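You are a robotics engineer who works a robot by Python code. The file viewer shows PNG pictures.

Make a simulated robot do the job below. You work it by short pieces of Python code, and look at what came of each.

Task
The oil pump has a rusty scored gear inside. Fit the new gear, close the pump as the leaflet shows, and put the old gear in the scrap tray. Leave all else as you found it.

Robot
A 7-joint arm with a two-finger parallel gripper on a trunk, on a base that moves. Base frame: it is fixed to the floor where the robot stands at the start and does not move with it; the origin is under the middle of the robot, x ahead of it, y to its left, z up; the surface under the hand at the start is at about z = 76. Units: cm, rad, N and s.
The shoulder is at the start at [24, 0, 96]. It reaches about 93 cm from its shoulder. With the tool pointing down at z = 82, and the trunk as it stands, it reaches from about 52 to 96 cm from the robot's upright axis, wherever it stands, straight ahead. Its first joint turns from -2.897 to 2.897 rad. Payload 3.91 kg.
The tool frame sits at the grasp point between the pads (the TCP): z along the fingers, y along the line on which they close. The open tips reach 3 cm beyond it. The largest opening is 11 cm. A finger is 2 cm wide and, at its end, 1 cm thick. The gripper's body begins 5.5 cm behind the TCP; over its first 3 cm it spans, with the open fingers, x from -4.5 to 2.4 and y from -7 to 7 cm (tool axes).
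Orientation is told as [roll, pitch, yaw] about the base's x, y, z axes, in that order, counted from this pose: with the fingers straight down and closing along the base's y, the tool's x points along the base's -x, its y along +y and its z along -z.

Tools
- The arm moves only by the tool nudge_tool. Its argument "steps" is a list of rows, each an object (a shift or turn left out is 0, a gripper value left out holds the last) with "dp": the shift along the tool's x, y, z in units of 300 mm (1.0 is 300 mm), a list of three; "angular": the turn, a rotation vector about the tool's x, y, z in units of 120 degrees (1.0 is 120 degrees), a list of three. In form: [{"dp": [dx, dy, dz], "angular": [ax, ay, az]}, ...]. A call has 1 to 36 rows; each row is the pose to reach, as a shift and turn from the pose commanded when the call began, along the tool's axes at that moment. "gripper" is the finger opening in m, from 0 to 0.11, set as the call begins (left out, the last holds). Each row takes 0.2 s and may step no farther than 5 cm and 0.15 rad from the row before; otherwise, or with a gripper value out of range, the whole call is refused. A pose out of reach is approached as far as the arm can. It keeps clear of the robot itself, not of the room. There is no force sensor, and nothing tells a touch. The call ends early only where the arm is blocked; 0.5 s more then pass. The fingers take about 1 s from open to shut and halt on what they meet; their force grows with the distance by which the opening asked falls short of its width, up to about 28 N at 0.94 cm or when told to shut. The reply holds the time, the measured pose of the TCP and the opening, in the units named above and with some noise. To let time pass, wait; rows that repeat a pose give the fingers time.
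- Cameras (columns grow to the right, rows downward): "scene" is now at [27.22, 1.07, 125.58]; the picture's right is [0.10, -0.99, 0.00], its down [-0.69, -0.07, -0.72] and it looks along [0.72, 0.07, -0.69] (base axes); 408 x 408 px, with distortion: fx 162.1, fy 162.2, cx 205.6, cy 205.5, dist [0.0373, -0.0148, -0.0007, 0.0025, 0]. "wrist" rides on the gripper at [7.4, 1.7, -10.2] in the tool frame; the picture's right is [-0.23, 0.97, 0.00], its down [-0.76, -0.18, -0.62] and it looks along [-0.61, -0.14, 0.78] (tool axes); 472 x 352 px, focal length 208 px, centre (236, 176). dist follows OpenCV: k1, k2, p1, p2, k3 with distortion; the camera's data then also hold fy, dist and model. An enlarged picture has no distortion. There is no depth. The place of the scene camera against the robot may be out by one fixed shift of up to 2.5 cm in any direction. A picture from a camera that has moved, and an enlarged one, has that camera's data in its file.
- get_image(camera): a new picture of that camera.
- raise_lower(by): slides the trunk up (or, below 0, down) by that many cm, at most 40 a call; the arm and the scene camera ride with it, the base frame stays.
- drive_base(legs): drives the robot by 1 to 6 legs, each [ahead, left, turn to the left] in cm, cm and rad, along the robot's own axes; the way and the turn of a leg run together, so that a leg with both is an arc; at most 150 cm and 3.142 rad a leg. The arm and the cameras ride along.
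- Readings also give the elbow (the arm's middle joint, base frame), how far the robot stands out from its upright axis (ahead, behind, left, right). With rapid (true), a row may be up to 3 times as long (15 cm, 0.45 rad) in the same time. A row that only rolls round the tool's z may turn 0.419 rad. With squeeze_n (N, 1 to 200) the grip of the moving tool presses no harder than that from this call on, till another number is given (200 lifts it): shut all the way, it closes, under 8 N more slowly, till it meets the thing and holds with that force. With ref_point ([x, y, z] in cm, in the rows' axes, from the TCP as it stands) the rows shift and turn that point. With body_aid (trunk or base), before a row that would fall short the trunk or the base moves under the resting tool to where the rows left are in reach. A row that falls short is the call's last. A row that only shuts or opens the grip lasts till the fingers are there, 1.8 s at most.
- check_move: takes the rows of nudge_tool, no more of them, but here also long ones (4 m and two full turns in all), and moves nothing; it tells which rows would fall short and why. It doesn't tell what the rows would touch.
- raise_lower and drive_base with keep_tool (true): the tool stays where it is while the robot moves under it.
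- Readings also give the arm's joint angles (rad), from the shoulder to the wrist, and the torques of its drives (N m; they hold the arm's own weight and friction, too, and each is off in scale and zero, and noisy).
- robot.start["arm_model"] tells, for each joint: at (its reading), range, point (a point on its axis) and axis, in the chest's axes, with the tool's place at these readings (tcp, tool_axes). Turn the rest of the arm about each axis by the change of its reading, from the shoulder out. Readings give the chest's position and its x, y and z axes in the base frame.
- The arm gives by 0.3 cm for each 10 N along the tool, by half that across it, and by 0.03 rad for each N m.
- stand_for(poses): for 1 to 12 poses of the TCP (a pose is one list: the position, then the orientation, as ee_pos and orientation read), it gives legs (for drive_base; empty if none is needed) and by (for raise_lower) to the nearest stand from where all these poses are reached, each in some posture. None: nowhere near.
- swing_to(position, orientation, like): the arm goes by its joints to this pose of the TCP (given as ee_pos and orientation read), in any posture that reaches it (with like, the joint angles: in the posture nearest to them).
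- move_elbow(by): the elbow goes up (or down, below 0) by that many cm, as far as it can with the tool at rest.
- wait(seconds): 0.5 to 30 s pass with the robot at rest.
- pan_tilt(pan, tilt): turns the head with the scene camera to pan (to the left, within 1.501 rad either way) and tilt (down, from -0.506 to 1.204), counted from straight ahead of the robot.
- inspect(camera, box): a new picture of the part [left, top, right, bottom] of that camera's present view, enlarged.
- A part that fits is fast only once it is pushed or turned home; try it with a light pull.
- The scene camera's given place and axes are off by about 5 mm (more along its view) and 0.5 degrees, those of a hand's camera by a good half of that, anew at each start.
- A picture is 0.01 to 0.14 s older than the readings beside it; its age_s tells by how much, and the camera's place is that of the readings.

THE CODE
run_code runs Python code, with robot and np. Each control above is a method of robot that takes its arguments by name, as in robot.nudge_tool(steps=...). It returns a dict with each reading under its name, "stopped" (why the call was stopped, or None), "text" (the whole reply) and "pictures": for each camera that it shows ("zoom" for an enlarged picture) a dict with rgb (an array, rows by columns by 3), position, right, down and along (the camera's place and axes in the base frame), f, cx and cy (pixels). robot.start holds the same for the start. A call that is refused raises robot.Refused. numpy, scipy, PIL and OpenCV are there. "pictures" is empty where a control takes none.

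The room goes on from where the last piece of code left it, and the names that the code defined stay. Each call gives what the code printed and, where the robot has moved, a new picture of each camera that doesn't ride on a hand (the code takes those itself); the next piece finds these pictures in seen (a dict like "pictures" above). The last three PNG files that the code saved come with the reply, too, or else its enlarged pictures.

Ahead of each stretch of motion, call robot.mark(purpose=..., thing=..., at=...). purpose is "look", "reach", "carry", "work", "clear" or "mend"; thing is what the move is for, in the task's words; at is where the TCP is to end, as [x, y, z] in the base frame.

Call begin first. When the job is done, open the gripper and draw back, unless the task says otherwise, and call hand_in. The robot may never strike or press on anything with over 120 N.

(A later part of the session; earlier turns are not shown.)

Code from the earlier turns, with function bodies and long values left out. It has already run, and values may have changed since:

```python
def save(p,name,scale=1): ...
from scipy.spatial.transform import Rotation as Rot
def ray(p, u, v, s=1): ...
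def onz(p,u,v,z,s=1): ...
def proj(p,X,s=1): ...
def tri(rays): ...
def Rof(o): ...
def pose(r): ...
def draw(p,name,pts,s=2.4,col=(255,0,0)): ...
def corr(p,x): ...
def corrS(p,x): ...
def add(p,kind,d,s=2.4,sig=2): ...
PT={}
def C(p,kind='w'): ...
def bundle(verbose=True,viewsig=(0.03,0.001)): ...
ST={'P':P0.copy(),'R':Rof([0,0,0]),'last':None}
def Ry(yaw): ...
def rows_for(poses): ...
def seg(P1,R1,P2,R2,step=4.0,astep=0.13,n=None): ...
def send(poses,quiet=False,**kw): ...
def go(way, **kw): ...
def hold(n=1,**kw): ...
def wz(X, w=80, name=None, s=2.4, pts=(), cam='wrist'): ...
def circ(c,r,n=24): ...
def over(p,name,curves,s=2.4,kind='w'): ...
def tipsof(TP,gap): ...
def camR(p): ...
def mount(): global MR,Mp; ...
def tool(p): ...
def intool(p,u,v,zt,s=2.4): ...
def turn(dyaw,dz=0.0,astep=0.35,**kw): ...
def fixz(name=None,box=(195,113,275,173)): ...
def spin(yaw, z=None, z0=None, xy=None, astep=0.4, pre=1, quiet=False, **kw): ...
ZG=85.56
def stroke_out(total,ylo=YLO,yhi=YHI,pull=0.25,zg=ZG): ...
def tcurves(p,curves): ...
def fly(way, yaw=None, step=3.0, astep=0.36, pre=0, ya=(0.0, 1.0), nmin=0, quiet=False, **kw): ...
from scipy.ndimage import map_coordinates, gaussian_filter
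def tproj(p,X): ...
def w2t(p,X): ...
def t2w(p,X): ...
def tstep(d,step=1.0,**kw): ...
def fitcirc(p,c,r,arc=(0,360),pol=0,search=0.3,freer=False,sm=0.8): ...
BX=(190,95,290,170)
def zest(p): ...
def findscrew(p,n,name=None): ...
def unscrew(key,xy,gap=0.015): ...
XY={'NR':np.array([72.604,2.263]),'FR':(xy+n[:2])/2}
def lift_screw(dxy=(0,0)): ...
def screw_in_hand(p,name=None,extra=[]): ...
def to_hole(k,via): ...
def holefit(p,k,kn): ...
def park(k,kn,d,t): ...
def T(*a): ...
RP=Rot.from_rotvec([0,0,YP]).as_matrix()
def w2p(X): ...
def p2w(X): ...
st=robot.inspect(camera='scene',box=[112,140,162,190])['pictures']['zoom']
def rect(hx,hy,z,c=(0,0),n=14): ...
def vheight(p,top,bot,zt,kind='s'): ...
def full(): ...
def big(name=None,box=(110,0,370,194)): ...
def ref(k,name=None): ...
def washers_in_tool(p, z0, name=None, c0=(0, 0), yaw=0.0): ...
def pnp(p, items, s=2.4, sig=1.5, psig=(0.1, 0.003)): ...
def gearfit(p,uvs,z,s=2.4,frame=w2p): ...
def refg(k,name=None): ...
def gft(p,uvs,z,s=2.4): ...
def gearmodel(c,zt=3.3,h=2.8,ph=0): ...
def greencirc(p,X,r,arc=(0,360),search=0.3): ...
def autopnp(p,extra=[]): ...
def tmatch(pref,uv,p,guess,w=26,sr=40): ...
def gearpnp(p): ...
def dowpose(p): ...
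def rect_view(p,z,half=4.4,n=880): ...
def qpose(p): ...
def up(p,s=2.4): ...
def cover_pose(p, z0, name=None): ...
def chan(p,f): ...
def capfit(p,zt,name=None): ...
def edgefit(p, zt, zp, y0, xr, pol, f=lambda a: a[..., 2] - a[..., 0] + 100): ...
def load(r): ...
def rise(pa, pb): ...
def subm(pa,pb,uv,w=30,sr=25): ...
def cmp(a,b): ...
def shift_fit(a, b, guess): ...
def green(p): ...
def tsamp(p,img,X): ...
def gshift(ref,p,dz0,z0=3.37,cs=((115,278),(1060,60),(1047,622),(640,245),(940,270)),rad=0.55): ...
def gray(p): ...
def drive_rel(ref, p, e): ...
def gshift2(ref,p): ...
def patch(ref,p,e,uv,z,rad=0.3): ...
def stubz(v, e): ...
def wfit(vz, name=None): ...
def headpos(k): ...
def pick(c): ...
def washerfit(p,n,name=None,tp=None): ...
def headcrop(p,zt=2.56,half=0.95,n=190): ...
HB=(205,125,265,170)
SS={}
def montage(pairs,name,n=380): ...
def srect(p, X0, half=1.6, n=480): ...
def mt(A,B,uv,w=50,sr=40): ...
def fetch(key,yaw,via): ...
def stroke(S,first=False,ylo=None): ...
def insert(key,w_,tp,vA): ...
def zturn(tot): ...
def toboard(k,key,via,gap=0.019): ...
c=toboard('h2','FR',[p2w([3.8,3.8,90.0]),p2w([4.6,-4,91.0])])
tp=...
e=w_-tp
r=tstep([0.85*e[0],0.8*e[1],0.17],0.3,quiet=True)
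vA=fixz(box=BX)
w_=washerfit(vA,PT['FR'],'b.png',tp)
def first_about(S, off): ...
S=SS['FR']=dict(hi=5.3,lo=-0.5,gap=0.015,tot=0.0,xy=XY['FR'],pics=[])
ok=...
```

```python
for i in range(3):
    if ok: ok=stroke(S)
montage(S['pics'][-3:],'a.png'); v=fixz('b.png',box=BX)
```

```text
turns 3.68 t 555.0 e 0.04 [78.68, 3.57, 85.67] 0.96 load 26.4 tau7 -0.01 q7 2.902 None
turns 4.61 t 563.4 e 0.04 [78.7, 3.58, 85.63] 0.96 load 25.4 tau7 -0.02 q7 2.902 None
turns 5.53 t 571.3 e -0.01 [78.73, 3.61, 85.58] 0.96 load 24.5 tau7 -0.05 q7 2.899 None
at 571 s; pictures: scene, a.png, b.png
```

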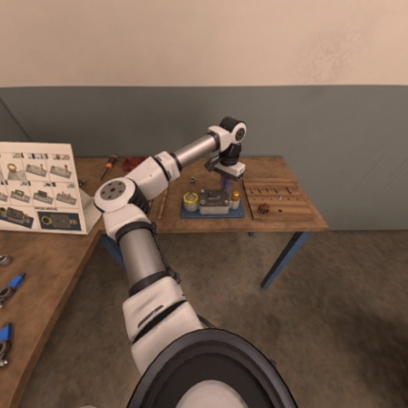

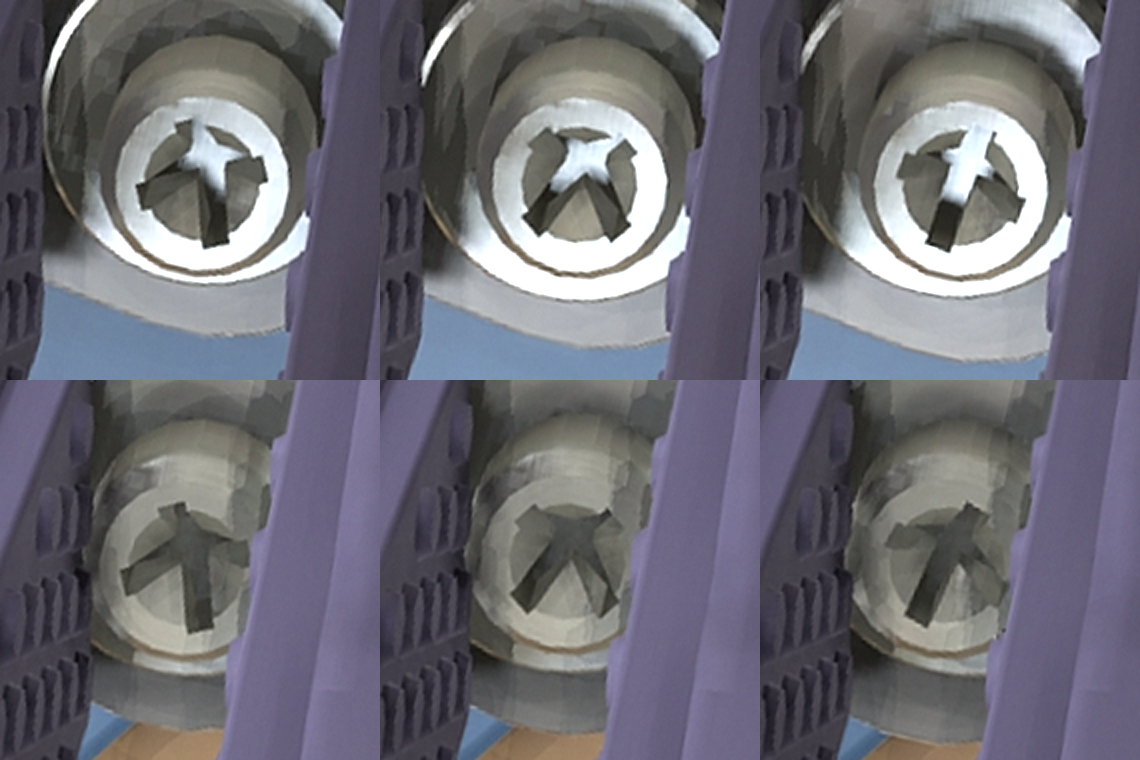

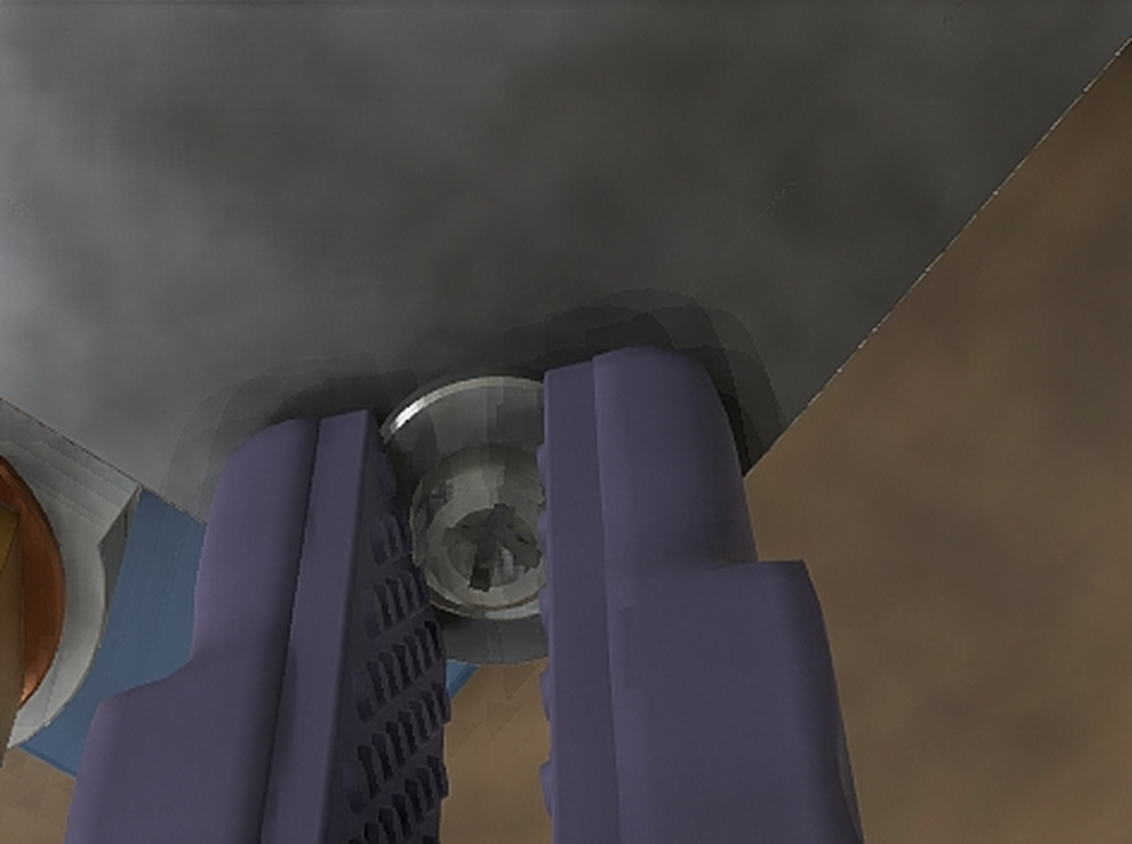

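```python
def crossfit(p,c0,zt,search=0.16,name=None):
    # outline of the cross in the head's top face; angle against the pump's axes, + is anticlockwise from above (looser)
    g=gaussian_filter(np.log(np.asarray(p['rgb'],float).mean(2)+25),0.7)
    pts=[];nr=[]
    for k in range(4):
        a=k*np.pi/2; u=np.array([np.cos(a),np.sin(a)]); w=np.array([-u[1],u[0]])
        for t in np.linspace(-0.06,0.06,7): pts.append(0.33*u+t*w); nr.append(u)
        for t in np.linspace(0.285,0.325,5):
            for sg in (-1,1): pts.append(t*u+sg*0.068*w); nr.append(sg*w)
        for b in np.radians(np.linspace(20,70,7)): d=np.array([np.cos(a+b),np.sin(a+b)]); pts.append(0.28*d); nr.append(d)
    pts=np.array(pts);nr=np.array(nr)
    def score(cand):
        c,s_=np.cos(cand[:,2])[:,None],np.sin(cand[:,2])[:,None]; out=[]
        for sg in (1,-1):
            Q=pts+sg*0.012*nr; X=np.stack([cand[:,:1]+c*Q[:,0]-s_*Q[:,1],cand[:,1:2]+s_*Q[:,0]+c*Q[:,1],np.full((len(cand),len(Q)),zt)],-1)
            out.append(tsamp(p,g,X.reshape(-1,3))[0].reshape(len(cand),-1))
        return np.sqrt(np.abs(out[0]-out[1])).mean(1)
    xs=np.arange(-search,search+1e-9,0.015); cand=np.array([(c0[0]+i,c0[1]+j,a) for i in xs for j in xs for a in np.radians(np.arange(0,90,3))]); b=cand[np.argmax(score(cand))]
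    xs=np.arange(-0.016,0.017,0.004); cand=b+np.array([(i,j,a) for i in xs for j in xs for a in np.radians(np.arange(-4,4.1,0.5))]); sc=score(cand); b=cand[np.argmax(sc)]
    P,R=tool(p); d=RP.T@R@np.array([np.cos(b[2]),np.sin(b[2]),0]); ang=(np.degrees(np.arctan2(d[1],d[0]))+45)%90-45
    return round(ang,1),np.round(b[:2],2),round(sc.max(),2)
for key in SS:
    print(key)
    for a,b in SS[key]['pics']: print('   ',crossfit(a,(0.07,0),2.62),crossfit(b,(0.07,0),2.62))
for k in ['v1','v2','v3','v4','v5','v6','v7','v8','v9','v10','v11','v12','v13','v14','v15','v16','v17','v18','v19','v20','v21','v22']:
    v_=globals()[k]; P_,R_=tool(v_); print(k,np.round(P_,2),np.round(w2p(P_)[:2],1),round(v_['f']),round(Rot.from_matrix(R_@Ry(0).T).as_rotvec()[2],2))
```

```text
NR
    (np.float64(40.8), array([-0.02, -0.03]), np.float64(0.63)) (np.float64(-10.3), array([-0.02, -0.03]), np.float64(0.55))
    (np.float64(-10.5), array([-0.02, -0.02]), np.float64(0.72)) (np.float64(30.3), array([-0.03, -0.03]), np.float64(0.52))
    (np.float64(30.0), array([-0.03, -0.13]), np.float64(0.74)) (np.float64(-20.9), array([-0.05, -0.03]), np.float64(0.55))
    (np.float64(-21.2), array([-0.03, -0.09]), np.float64(0.69)) (np.float64(18.9), array([ 0.01, -0.02]), np.float64(0.52))
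    (np.float64(19.0), array([ 0.04, -0.07]), np.float64(0.72)) (np.float64(-27.0), array([ 0.06, -0.01]), np.float64(0.55))
    (np.float64(-26.9), array([0.11, 0.05]), np.float64(0.73)) (np.float64(18.1), array([ 0.09, -0.01]), np.float64(0.51))
    (np.float64(18.0), array([-0.03,  0.  ]), np.float64(0.54)) (np.float64(14.2), array([0.03, 0.  ]), np.float64(0.53))
FL
    (np.float64(-34.9), array([-0.05, -0.03]), np.float64(0.63)) (np.float64(6.1), array([-0.05, -0.03]), np.float64(0.48))
    (np.float64(5.5), array([-0.06, -0.03]), np.float64(0.64)) (np.float64(35.0), array([-0.06, -0.03]), np.float64(0.44))
    (np.float64(35.6), array([-0.06, -0.06]), np.float64(0.61)) (np.float64(-25.8), array([-0.06, -0.04]), np.float64(0.45))
    (np.float64(-26.0), array([-0.03,  0.  ]), np.float64(0.71)) (np.float64(1.2), array([-0.02, -0.02]), np.float64(0.47))
    (np.float64(1.3), array([0.06, 0.01]), np.float64(0.63)) (np.float64(33.7), array([ 0.07, -0.01]), np.float64(0.43))
    (np.float64(33.7), array([-0.01,  0.04]), np.float64(0.69)) (np.float64(34.0), array([0.06, 0.02]), np.float64(0.54))
    (np.float64(33.7), array([-0.  , -0.01]), np.float64(0.7)) (np.float64(-44.6), array([0.03, 0.  ]), np.float64(0.41))
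FR
    (np.float64(38.3), array([ 0.16, -0.03]), np.float64(0.56)) (np.float64(-22.2), array([ 0.15, -0.03]), np.float64(0.5))
    (np.float64(-21.5), array([-0.04,  0.05]), np.float64(0.71)) (np.float64(6.5), array([-0.02, -0.03]), np.float64(0.5))
    (np.float64(6.4), array([0.07, 0.05]), np.float64(0.65)) (np.float64(33.8), array([ 0.07, -0.02]), np.float64(0.5))
    (np.float64(34.6), array([0.06, 0.06]), np.float64(0.74)) (np.float64(-27.5), array([ 0.03, -0.01]), np.float64(0.52))
    (np.float64(-27.8), array([0.05, 0.05]), np.float64(0.71)) (np.float64(0.2), array([ 0.06, -0.01]), np.float64(0.5))
    (np.float64(-0.1), array([0.03, 0.06]), np.float64(0.69)) (np.float64(20.1), array([ 0.04, -0.01]), np.float64(0.48))
v1 [72.51  2.31 90.54] [-3.2 -4.4] 576 0.21
v2 [72.51  2.31 90.54] [-3.2 -4.4] 1220 0.21
v3 [72.51  2.31 90.54] [-3.2 -4.4] 595 0.21
v4 [72.49  2.35 86.23] [-3.2 -4.4] 1220 0.22
v5 [72.49  2.35 86.23] [-3.2 -4.4] 491 0.22
v6 [72.46  2.31 85.63] [-3.2 -4.4] 1220 0.22
v7 [72.45  2.34 85.62] [-3.2 -4.4] 1227 0.22
v8 [72.42  2.19 85.71] [-3.3 -4.5] 1220 1.79
v9 [72.43  2.17 85.81] [-3.3 -4.5] 1220 2.29
v10 [72.76  2.25 85.76] [-2.9 -4.5] 1220 -1.19
v11 [72.72  2.23 85.6 ] [-3.  -4.5] 1220 -0.5
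v12 [72.84  2.21 85.7 ] [-2.9 -4.6] 1220 -1.18
v13 [72.68  2.05 89.09] [-3.1 -4.7] 976 -1.18
v14 [72.68  2.05 89.09] [-3.1 -4.7] 466 -1.18
v15 [81.47 -9.45 83.41] [  3.1 -17.8] 976 -2.92
v16 [81.47 -9.45 83.41] [  3.1 -17.8] 317 -2.92
v17 [81.24 -9.27 82.96] [  2.9 -17.6] 976 -2.92
v18 [81.27 -9.4  81.67] [  2.9 -17.7] 976 -2.92
v19 [81.22 -9.31 81.52] [  2.8 -17.6] 976 -2.92
v20 [78.75  3.51 86.61] [ 3.2 -4.6] 976 0.22
v21 [70.61 11.25 86.55] [-3.1  4.7] 610 0.22
v22 [70.81 10.88 88.62] [-3.   4.3] 976 -1.09
at 571 s; pictures: none, as the robot has not moved
```

```python
c=toboard('h4','NL',[p2w([4.0,-6.5,90.0]),p2w([4.0,-16,90.5])])
sFR=wz(p2w([0,0,82]),45,'b.png',cam='scene')
```

```text
t 576.4 pos [ 83.67 -19.72  82.8 ] err [-0.028 -0.007 -0.1  ] ori [-0.001, 0.0, 2.448] aerr [ 0.001 -0.001 -0.002] gap 1.84 stop None
   q [-0.284, 1.789, 1.679, 1.204, 1.328, 1.55, -0.211] tau [0.35, 21.26, -7.58, -2.51, 0.16, -0.17, -0.04] chest [13.99, -0.01, 95.89]
[-0.035 -0.238  3.688] (array([-0.167,  0.034,  3.688]), np.float64(0.436), np.float64(0.542))
at 576 s; pictures: scene, a.png, b.png
```

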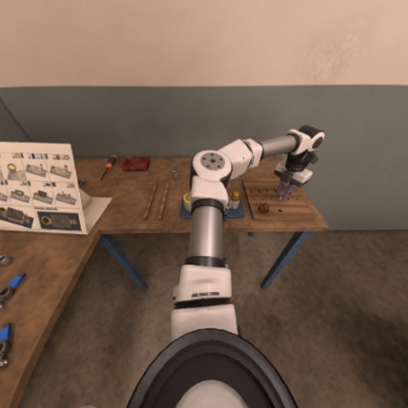

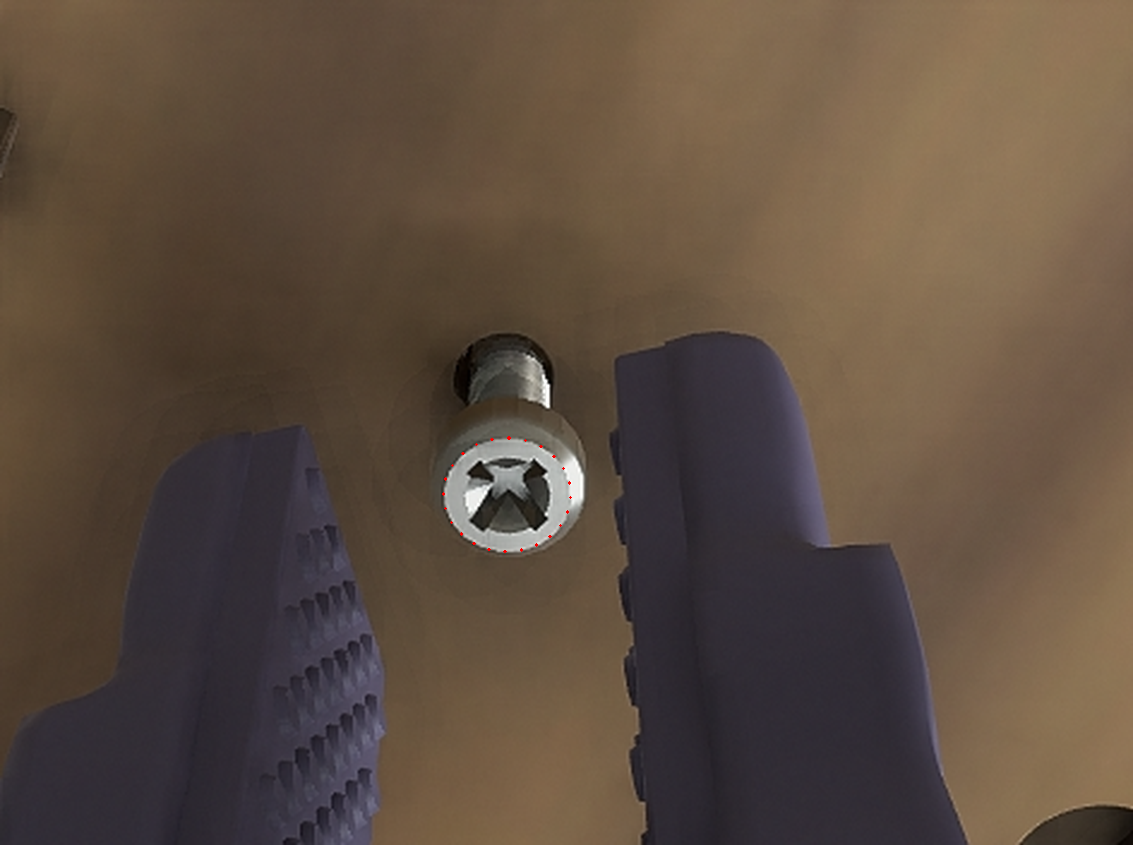

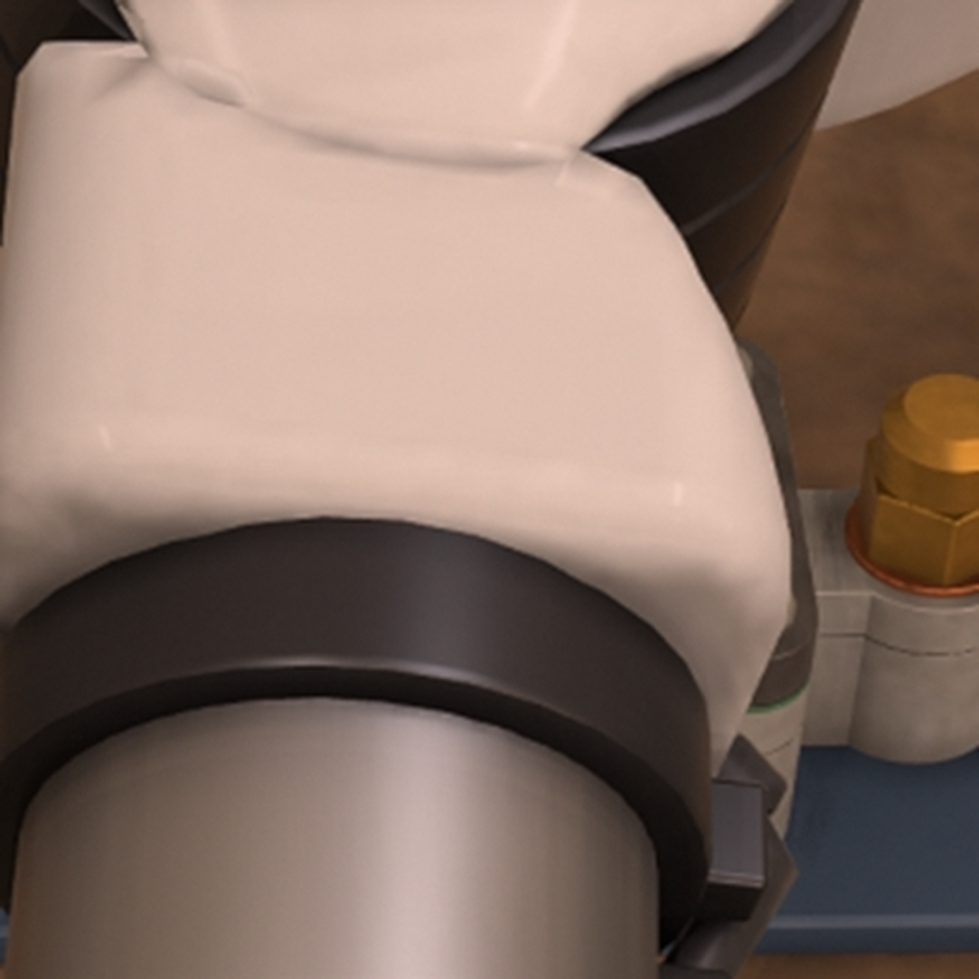

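```python
r=pick(c[0]*np.array([0.75,0.8,1]))
if 0.88<r['finger_gap']<1.06:
    hd,tp,w_,vA=fetch('NL',5.3,[p2w([1.0,-16,92.2]),p2w([-3.2,-2,92.2]),p2w([-3.2,4.2,90.3])])
```

```text
t 578.0 pos [ 83.55 -19.79  81.62] err [-0.021 -0.131 -0.06 ] ori [-0.001, -0.002, 2.448] aerr [ 0.002  0.001 -0.002] gap 0.97 stop None
   q [-0.288, 1.775, 1.689, 1.218, 1.339, 1.534, -0.22] tau [0.36, 20.2, -7.95, -2.23, 0.09, -0.13, -0.1] chest [13.99, -0.0, 95.89]
head (array([-0.11 , -0.028,  2.56 ]), np.float64(0.436), np.float64(0.673)) tip (array([-0.034, -0.032,  5.1  ]), np.float64(0.29), np.float64(0.342))
t 583.8 pos [70.78 11.18 88.06] err [ 0.06  0.1  -0.04] ori [-0.001, 0.006, -0.987] aerr [ 0.004  0.004 -0.004] gap 0.97 stop None
   q [-1.187, 1.965, 1.548, 1.819, 1.182, 1.501, -2.777] tau [-0.38, 15.93, -8.53, -3.75, -0.01, 0.07, -0.01] chest [14.01, 0.02, 95.92]
washer (array([-0.129, -0.208,  5.622]), np.float64(0.884), np.float64(0.395)) guess [ 0.08 -0.35  5.62]
[-0.095 -0.176  0.522]
at 584 s; pictures: scene, a.png, b.png
```

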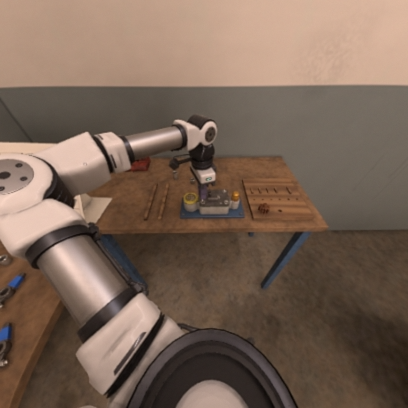

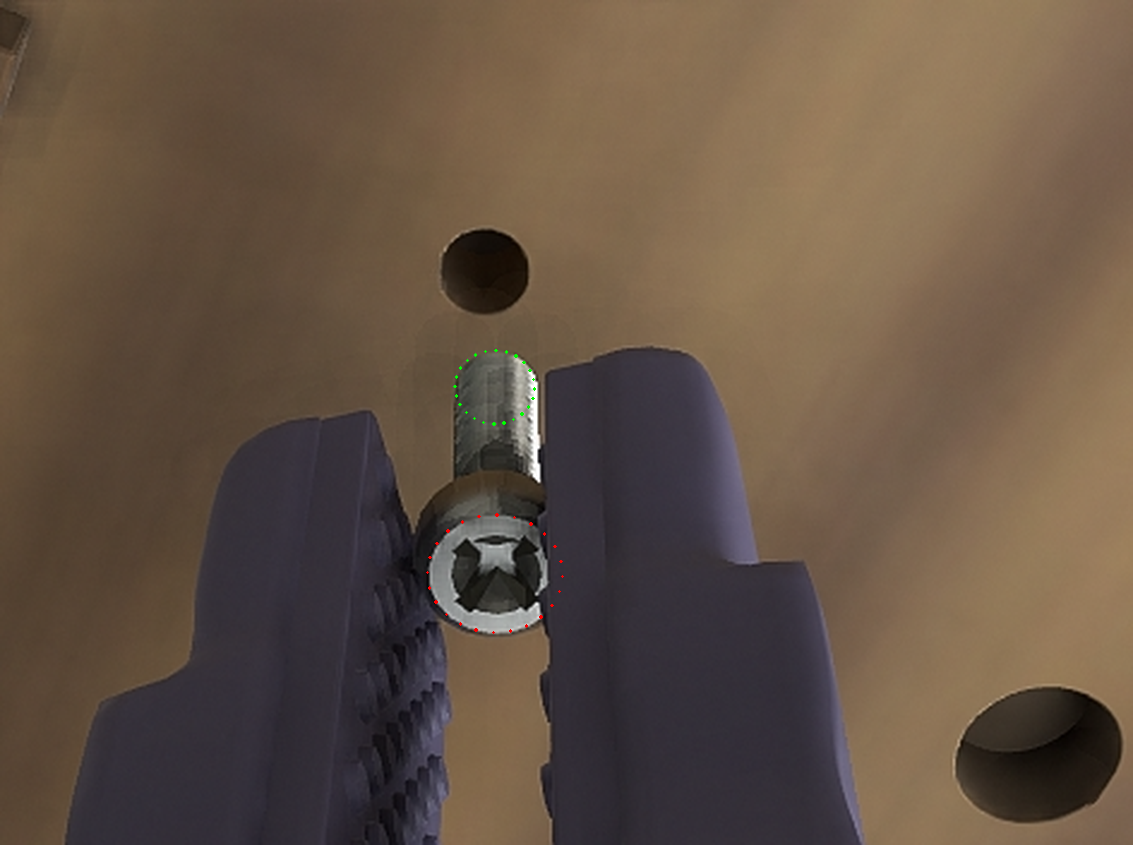

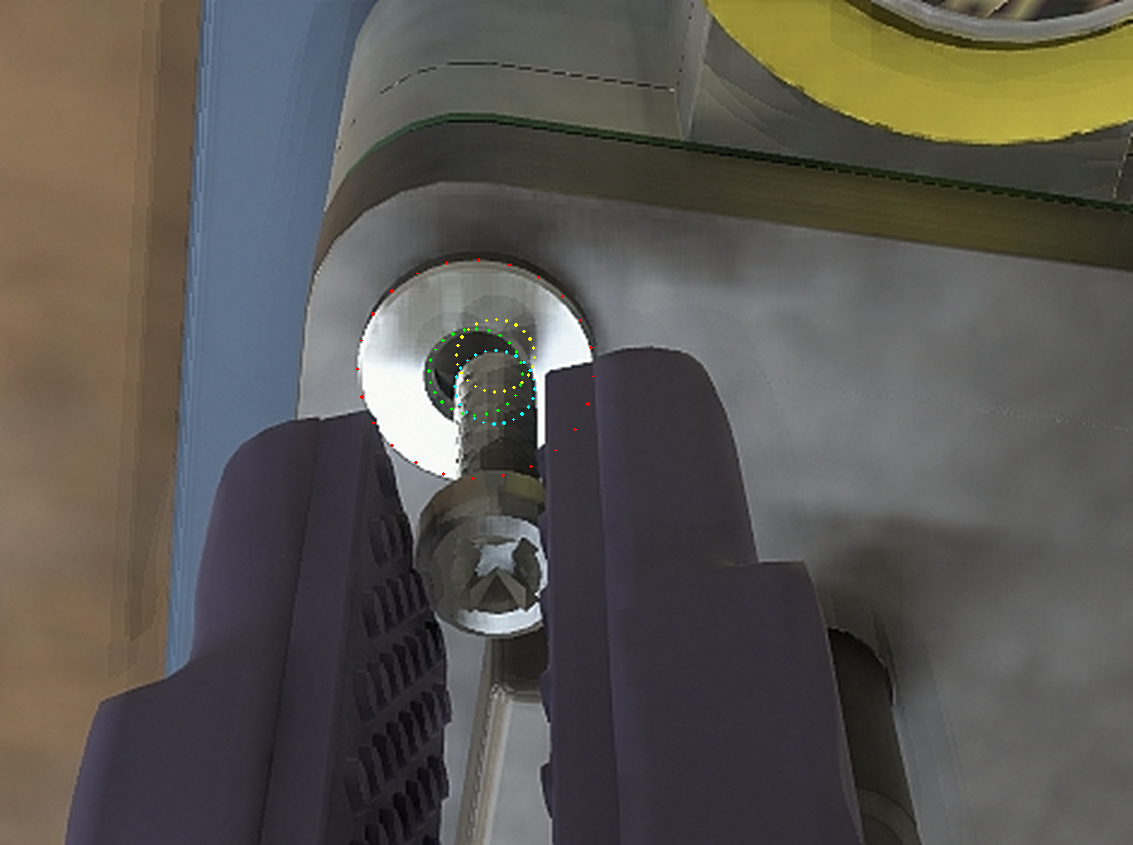

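```python
tp2=tp-np.array([0.05,0,0]); e=w_-tp2
r=tstep([0.8*e[0],0.8*e[1],0.17],0.3,quiet=True)
vA=fixz(box=BX); w_=washerfit(vA,PT['NL'],'b.png',tp); print(w_-tp2)
ok=False
if np.hypot(*(w_-tp2)[:2])<0.11:
    ok=insert('NL',w_,tp2,vA)
S=SS['NL']=dict(hi=5.38,lo=-0.42,gap=0.0135,tot=0.0,xy=XY['NL'],pics=[])
vB=fixz(box=HB); print(ok,ST['P'],crossfit(vB,(-0.05,0),2.56),ST['last']['joint angles'])
```

```text
washer (array([-0.072, -0.075,  5.412]), np.float64(0.884), np.float64(0.388)) guess [0.12 0.02 5.41]
[ 0.012 -0.043  0.312]
in [70.77, 10.99, 87.15] 23.79 [-0.1   0.1   0.98]
down [70.54, 11.1, 85.8] 22.200000000000003 [ -3.37 -13.69   0.82]
False [70.594 10.961 85.88 ] (np.float64(-39.4), array([-0.02, -0.01]), np.float64(0.57)) [-1.187, 1.932, 1.573, 1.85, 1.229, 1.473, -2.808]
at 587 s; pictures: scene, b.png, a.png
```

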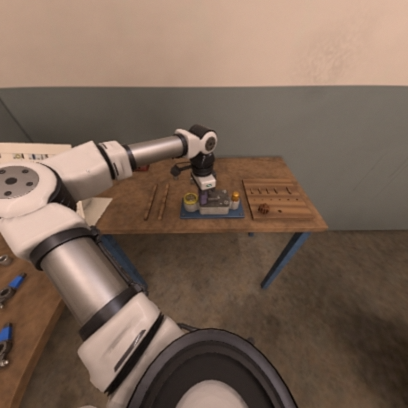

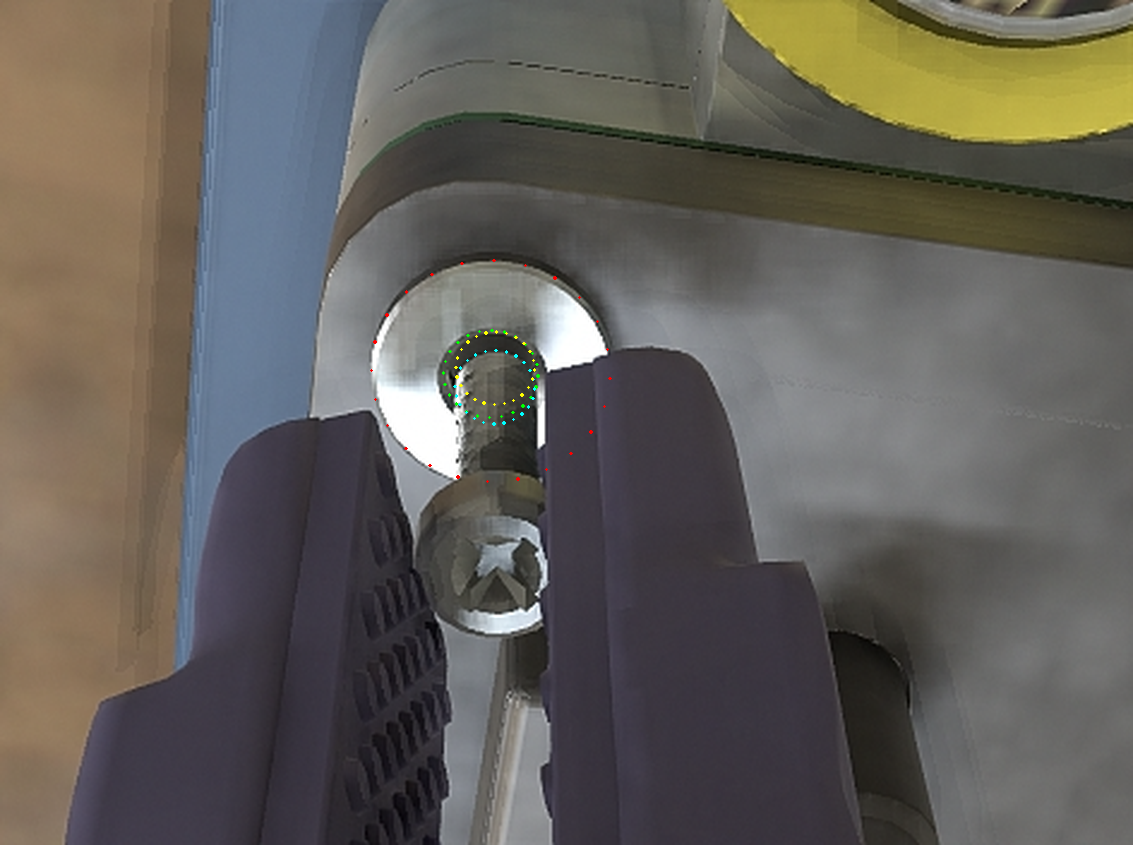

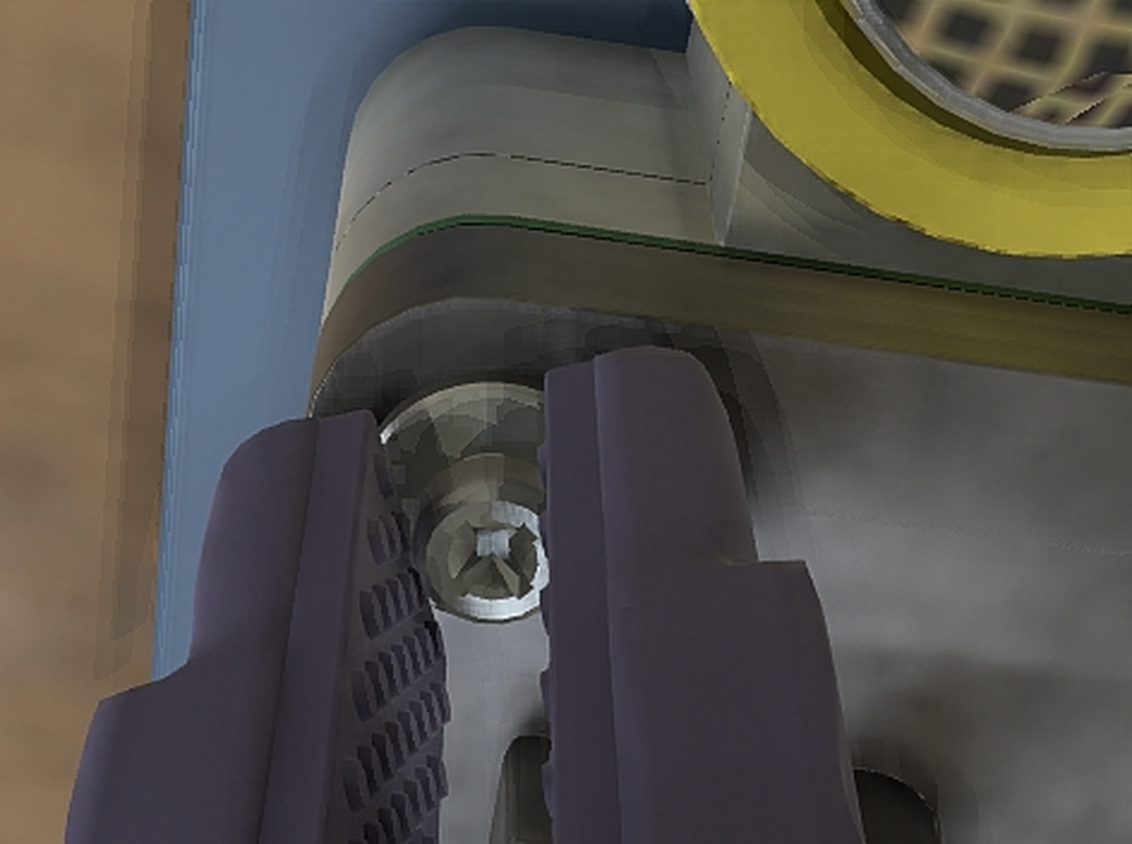

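```python
robot.mark(purpose='work',thing='NL cover screw',at=[XY['NL'][0],XY['NL'][1],ZG+0.05])
S['xy']=np.array([70.70,11.08])
ok=stroke(S,first=True)
for i in range(2):
    if ok: ok=stroke(S)
montage(S['pics'],'a.png')
for a,b in S['pics']: print('   ',crossfit(a,(0.03,0),2.62),crossfit(b,(0.03,0),2.62))
```

```text
turns 0.91 t 590.2 e -0.05 [70.72, 11.11, 85.77] 0.98 load 22.6 tau7 -0.07 q7 2.857 None
turns 1.83 t 598.0 e -0.10 [70.66, 11.13, 85.68] 0.98 load 24.9 tau7 -0.11 q7 2.855 None
turns 2.76 t 605.6 e -0.01 [70.66, 11.05, 85.7] 0.99 load 22.7 tau7 -0.06 q7 2.854 None
    (np.float64(-39.4), array([-0.05, -0.02]), np.float64(0.57)) (np.float64(-7.5), array([-0.05, -0.03]), np.float64(0.41))
    (np.float64(-7.7), array([-0.01, -0.05]), np.float64(0.61)) (np.float64(21.1), array([-0.01, -0.03]), np.float64(0.38))
    (np.float64(21.6), array([ 0.05, -0.01]), np.float64(0.64)) (np.float64(-40.4), array([ 0.01, -0.02]), np.float64(0.38))
at 606 s; pictures: scene, a.png
```

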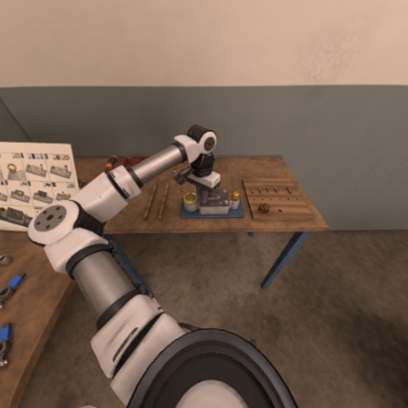

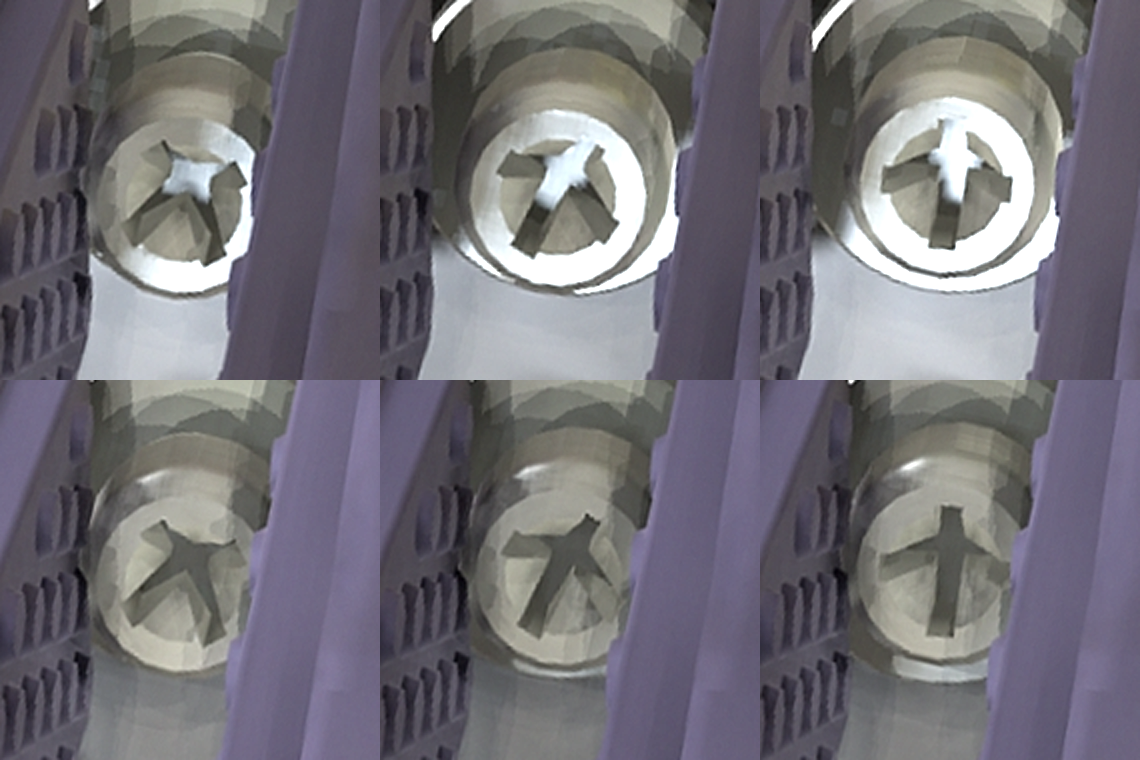

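```python
for i in range(3):
    if ok: ok=stroke(S)
montage(S['pics'][-3:],'a.png'); v=fixz('b.png',box=BX)
for a,b in S['pics'][-3:]: print('   ',crossfit(a,(0.07,0),2.62),crossfit(b,(0.07,0),2.62))
```

```text
turns 3.68 t 613.2 e 0.01 [70.66, 11.1, 85.64] 0.94 load 23.9 tau7 -0.01 q7 2.859 None
turns 4.60 t 620.6 e 0.04 [70.67, 11.11, 85.63] 0.95 load 22.2 tau7 -0.01 q7 2.862 None
turns 5.53 t 628.2 e -0.05 [70.71, 11.1, 85.54] 0.93 load 22.2 tau7 -0.03 q7 2.854 None
    (np.float64(-40.4), array([0.  , 0.02]), np.float64(0.69)) (np.float64(-13.0), array([ 0.06, -0.02]), np.float64(0.39))
    (np.float64(-13.5), array([ 0.14, -0.02]), np.float64(0.62)) (np.float64(13.9), array([0.12, 0.  ]), np.float64(0.37))
    (np.float64(14.1), array([0.13, 0.01]), np.float64(0.6)) (np.float64(33.9), array([ 0.06, -0.  ]), np.float64(0.38))
at 628 s; pictures: scene, a.png, b.png
```

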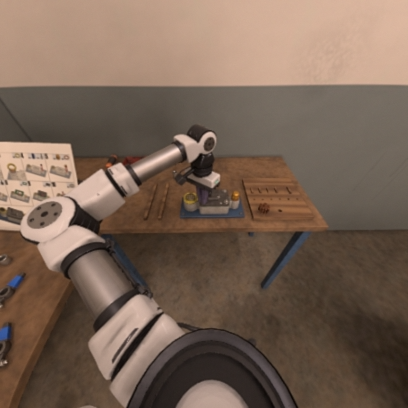

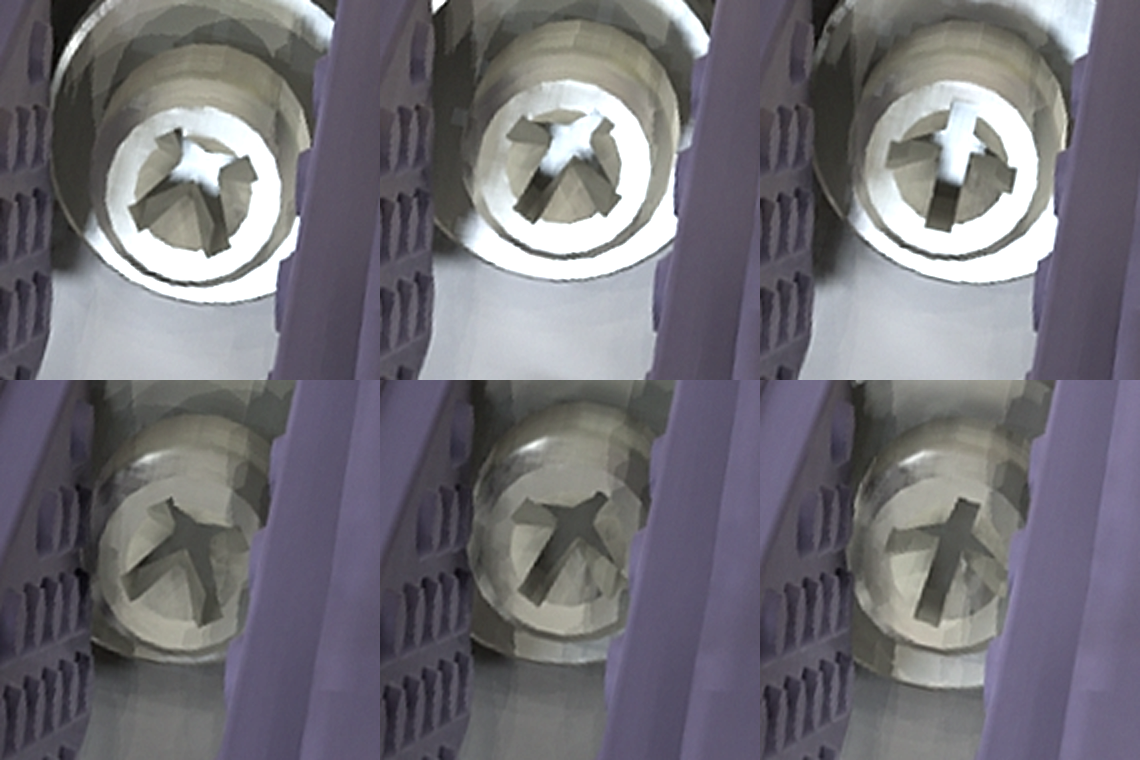

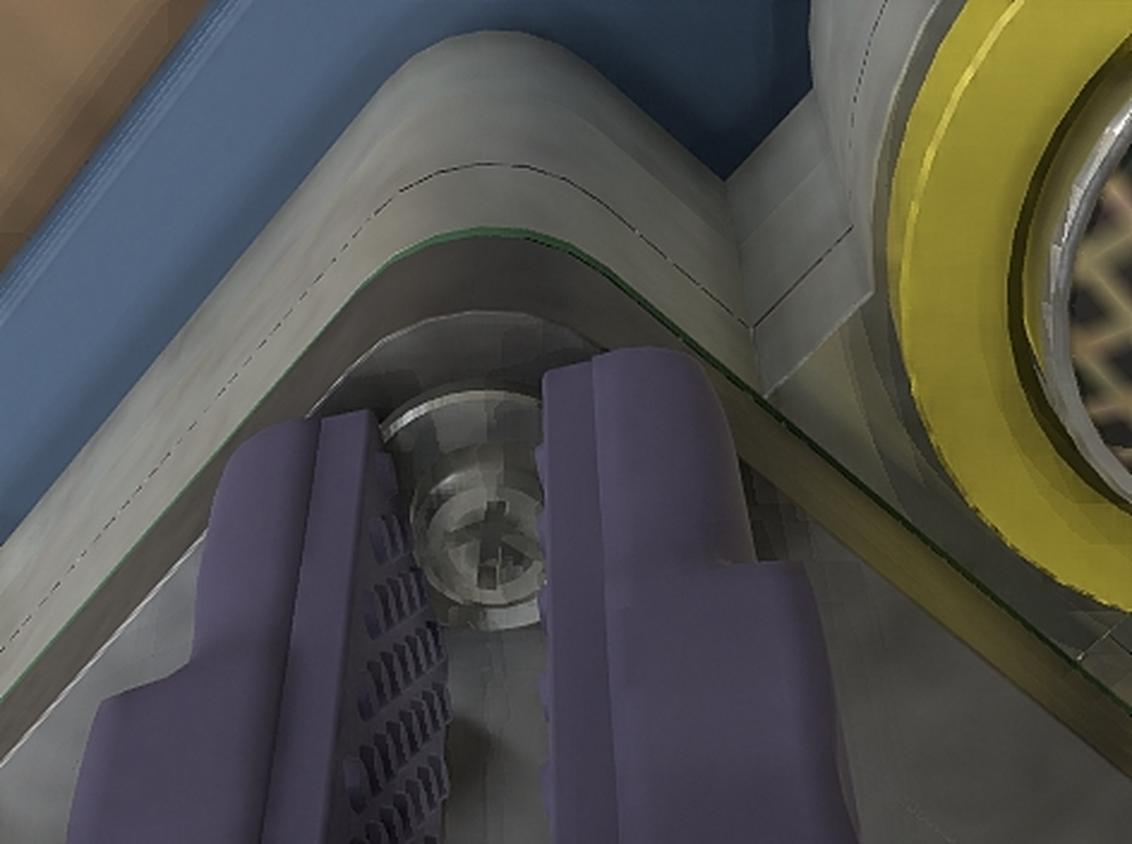

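```python
for k in ['v4','v6','v7','v8','v9','v10','v11','v12','v13']:
    v_=globals()[k]; P_,R_=tool(v_); z=2.62 if k!='v4' else 3.3
    print(k,round(np.degrees(Rot.from_matrix(R_@Ry(0).T).as_rotvec()[2]),1),crossfit(v_,(0.0,0),z,search=0.25))
# scrap tray
TR=np.array([96.5,52.8,77.5]); st1=wz(TR,60,'a.png',cam='scene',pts=[TR])
for k in ['sr','st']:
    v_=globals()[k]; print(k,v_['position'],v_['f'])
save(st,'b.png',2.4)
```

```text
v4 12.3 (np.float64(-0.0), array([-0.01, -0.13]), np.float64(0.56))
v6 12.4 (np.float64(0.0), array([0.02, 0.03]), np.float64(0.55))
v7 12.4 (np.float64(0.0), array([0.01, 0.  ]), np.float64(0.43))
v8 102.6 (np.float64(-1.2), array([ 0.02, -0.  ]), np.float64(0.46))
v9 131.3 (np.float64(27.4), array([ 0.02, -0.  ]), np.float64(0.5))
v10 -68.0 (np.float64(8.1), array([ 0.02, -0.  ]), np.float64(0.52))
v11 -28.6 (np.float64(7.5), array([0.05, 0.1 ]), np.float64(0.59))
v12 -67.6 (np.float64(-32.0), array([ 0.07, -0.01]), np.float64(0.59))
v13 -67.5 (np.float64(40.6), array([ 0.03, -0.03]), np.float64(0.57))
sr [ 26.86   1.99 125.25] 974.4
st [ 26.86   1.99 125.25] 1332.7
at 628 s; pictures: a.png, b.png
```

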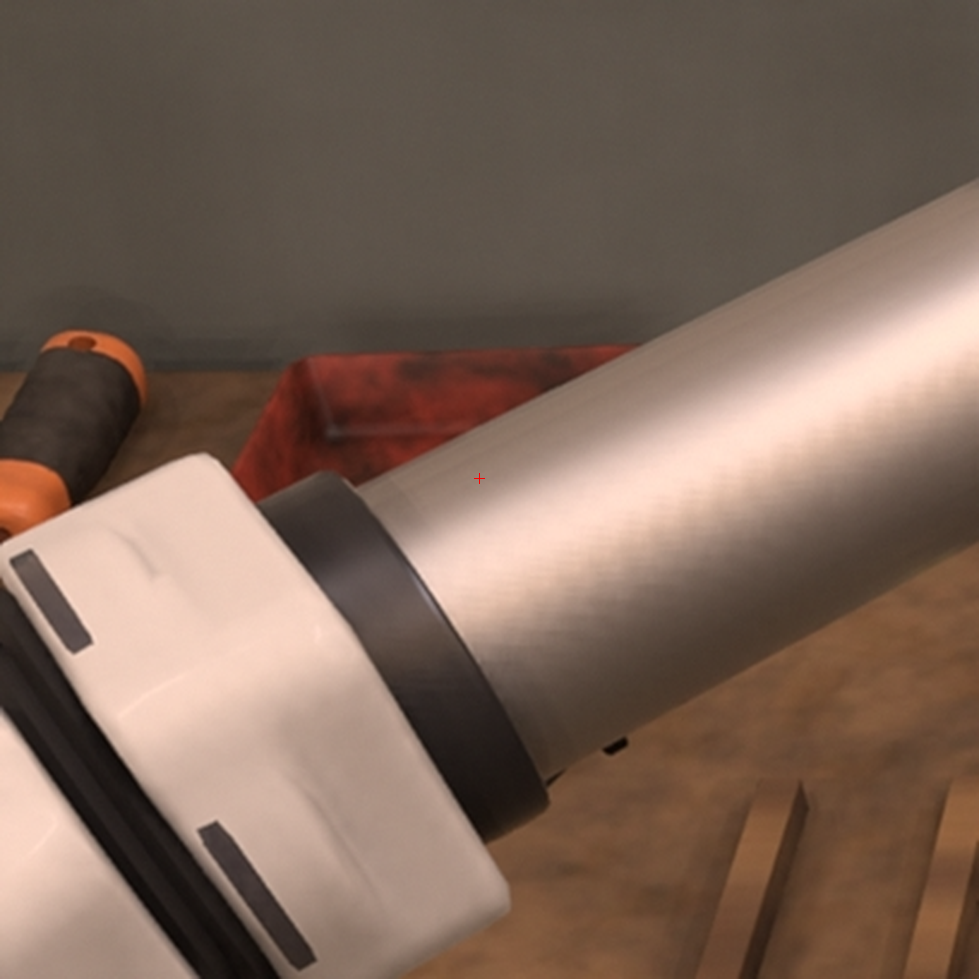

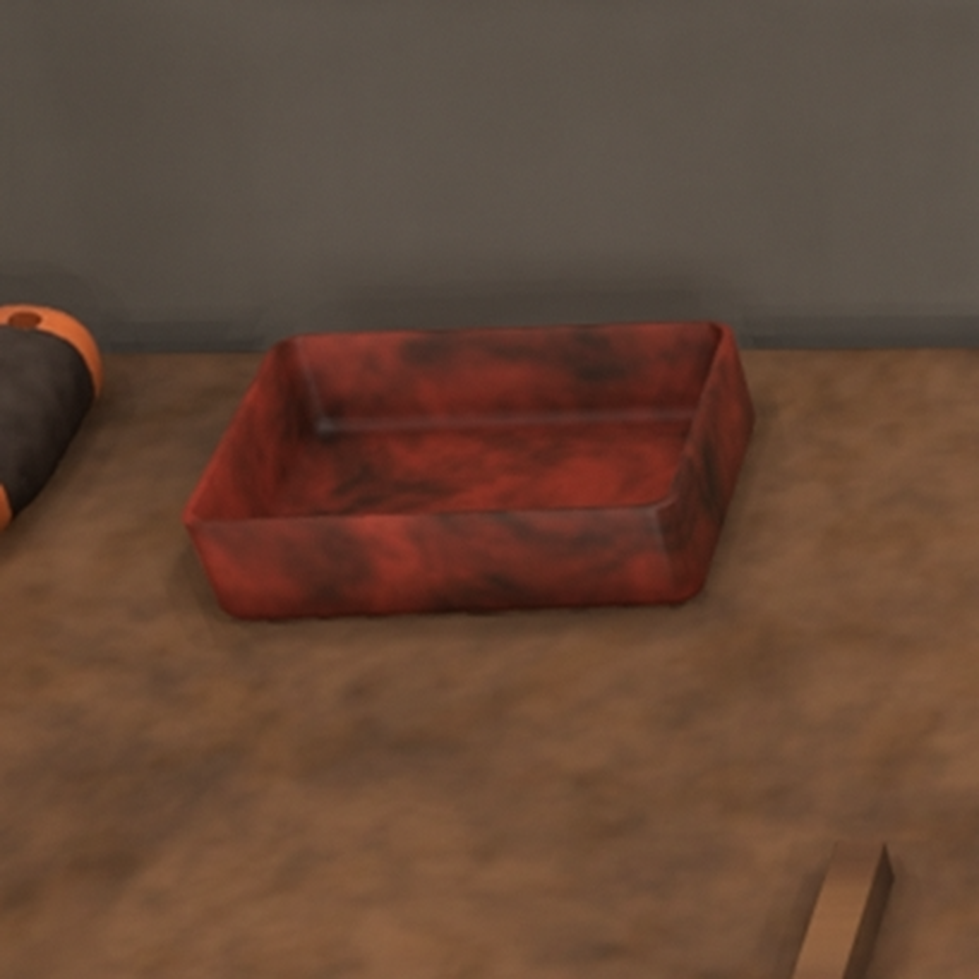

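```python
q=C(st,'s')
for n,(u,v),z in [('rim near left',(186,520),79.3),('rim near right',(668,507),79.3),('rim far left',(287,338),79.3),('rim far right',(727,322),79.3),('foot near left',(228,617),76),('foot near right',(700,600),76),('table back',(180,352),76),('table back',(900,348),76)]:
    X=onz(q,u,v,z,2.4); print(n,np.round(X,1),np.round(w2p(X)[:2],1))
ps=robot.get_image(camera='scene')['pictures']['scene']; q=C(ps,'s')
for n,(u,v),z in [('wall foot',(1050,690),0),('wall foot',(1200,689),0),('leaflet foot',(264,702),76),('stand foot',(336,594),76),('table back right',(845,470),76),('table front right',(985,682),76)]:
    X=onz(q,u,v,z,3.0); print(n,np.round(X,1),np.round(w2p(X)[:2],1))
for z in (95,100,105): X=onz(q,212,432,z,3.0); print('leaflet top',np.round(X,1))
print(robot.start['arm_model'])
```

```text
rim near left [90.6 58.  79.3] [26.4 46.1]
rim near right [93.7 46.  79.3] [26.9 33.7]
rim far left [99.6 60.4 79.3] [35.7 46.5]
rim far right [103.   48.6  79.3] [36.5 34.3]
foot near left [90.9 58.3 76. ] [26.8 46.4]
foot near right [94.3 46.2 76. ] [27.5 33.8]
table back [103.3  67.3  76. ] [40.8 52.4]
table back [108.   46.2  76. ] [40.9 30.9]
wall foot [ 144.  -114.8    0. ] [  41.5 -134.1]
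wall foot [ 154.1 -161.7    0. ] [  41.4 -182.1]
leaflet foot [52.3 49.8 76. ] [-12.7  46.3]
stand foot [71.3 52.6 76. ] [ 6.4 45. ]
table back right [125.  -25.9  76. ] [ 42.1 -43.2]
table front right [ 73.3 -36.9  76. ] [-10.8 -42.9]
leaflet top [80.4 69.  95. ]
leaflet top [ 71.8  57.9 100. ]
leaflet top [ 63.2  46.8 105. ]
{'at': [-1.08943, 1.87047, 1.11177, 1.81444, 1.14494, 1.91707, 2.27067], 'range': [[-2.86234, 2.86234], [-1.15192, 2.16421], [-2.56563, 2.56563], [0.03491, 2.56563], [-2.86234, 2.86234], [-2.00713, 2.00713], [-3.00197, 3.00197]], 'point': [[10.0, 0.0, 10.0], [10.0, 0.0, 0.0], [14.78, 9.15, 3.19], [28.51, 28.61, 12.12], [37.63, 22.77, 17.41], [52.46, 5.15, 25.72], [52.46, 5.15, 18.72]], 'axis': [[0.0, 0.0, -1.0], [0.8864, -0.463, 0.0], [0.4424, 0.8468, 0.2953], [0.5153, 0.0295, -0.8565], [0.6056, -0.7196, 0.3396], [0.7651, 0.6439, 0.0001], [0.0003, -0.0001, -1.0]], 'slides': [False, False, False, False, False, False, False], 'tcp': [52.46, 5.15, 5.22], 'tool_axes': [[-1.0, 0.0003, -0.0003], [0.0003, 1.0, -0.0001], [0.0003, -0.0001, -1.0]]}
at 628 s; pictures: none, as the robot has not moved
```

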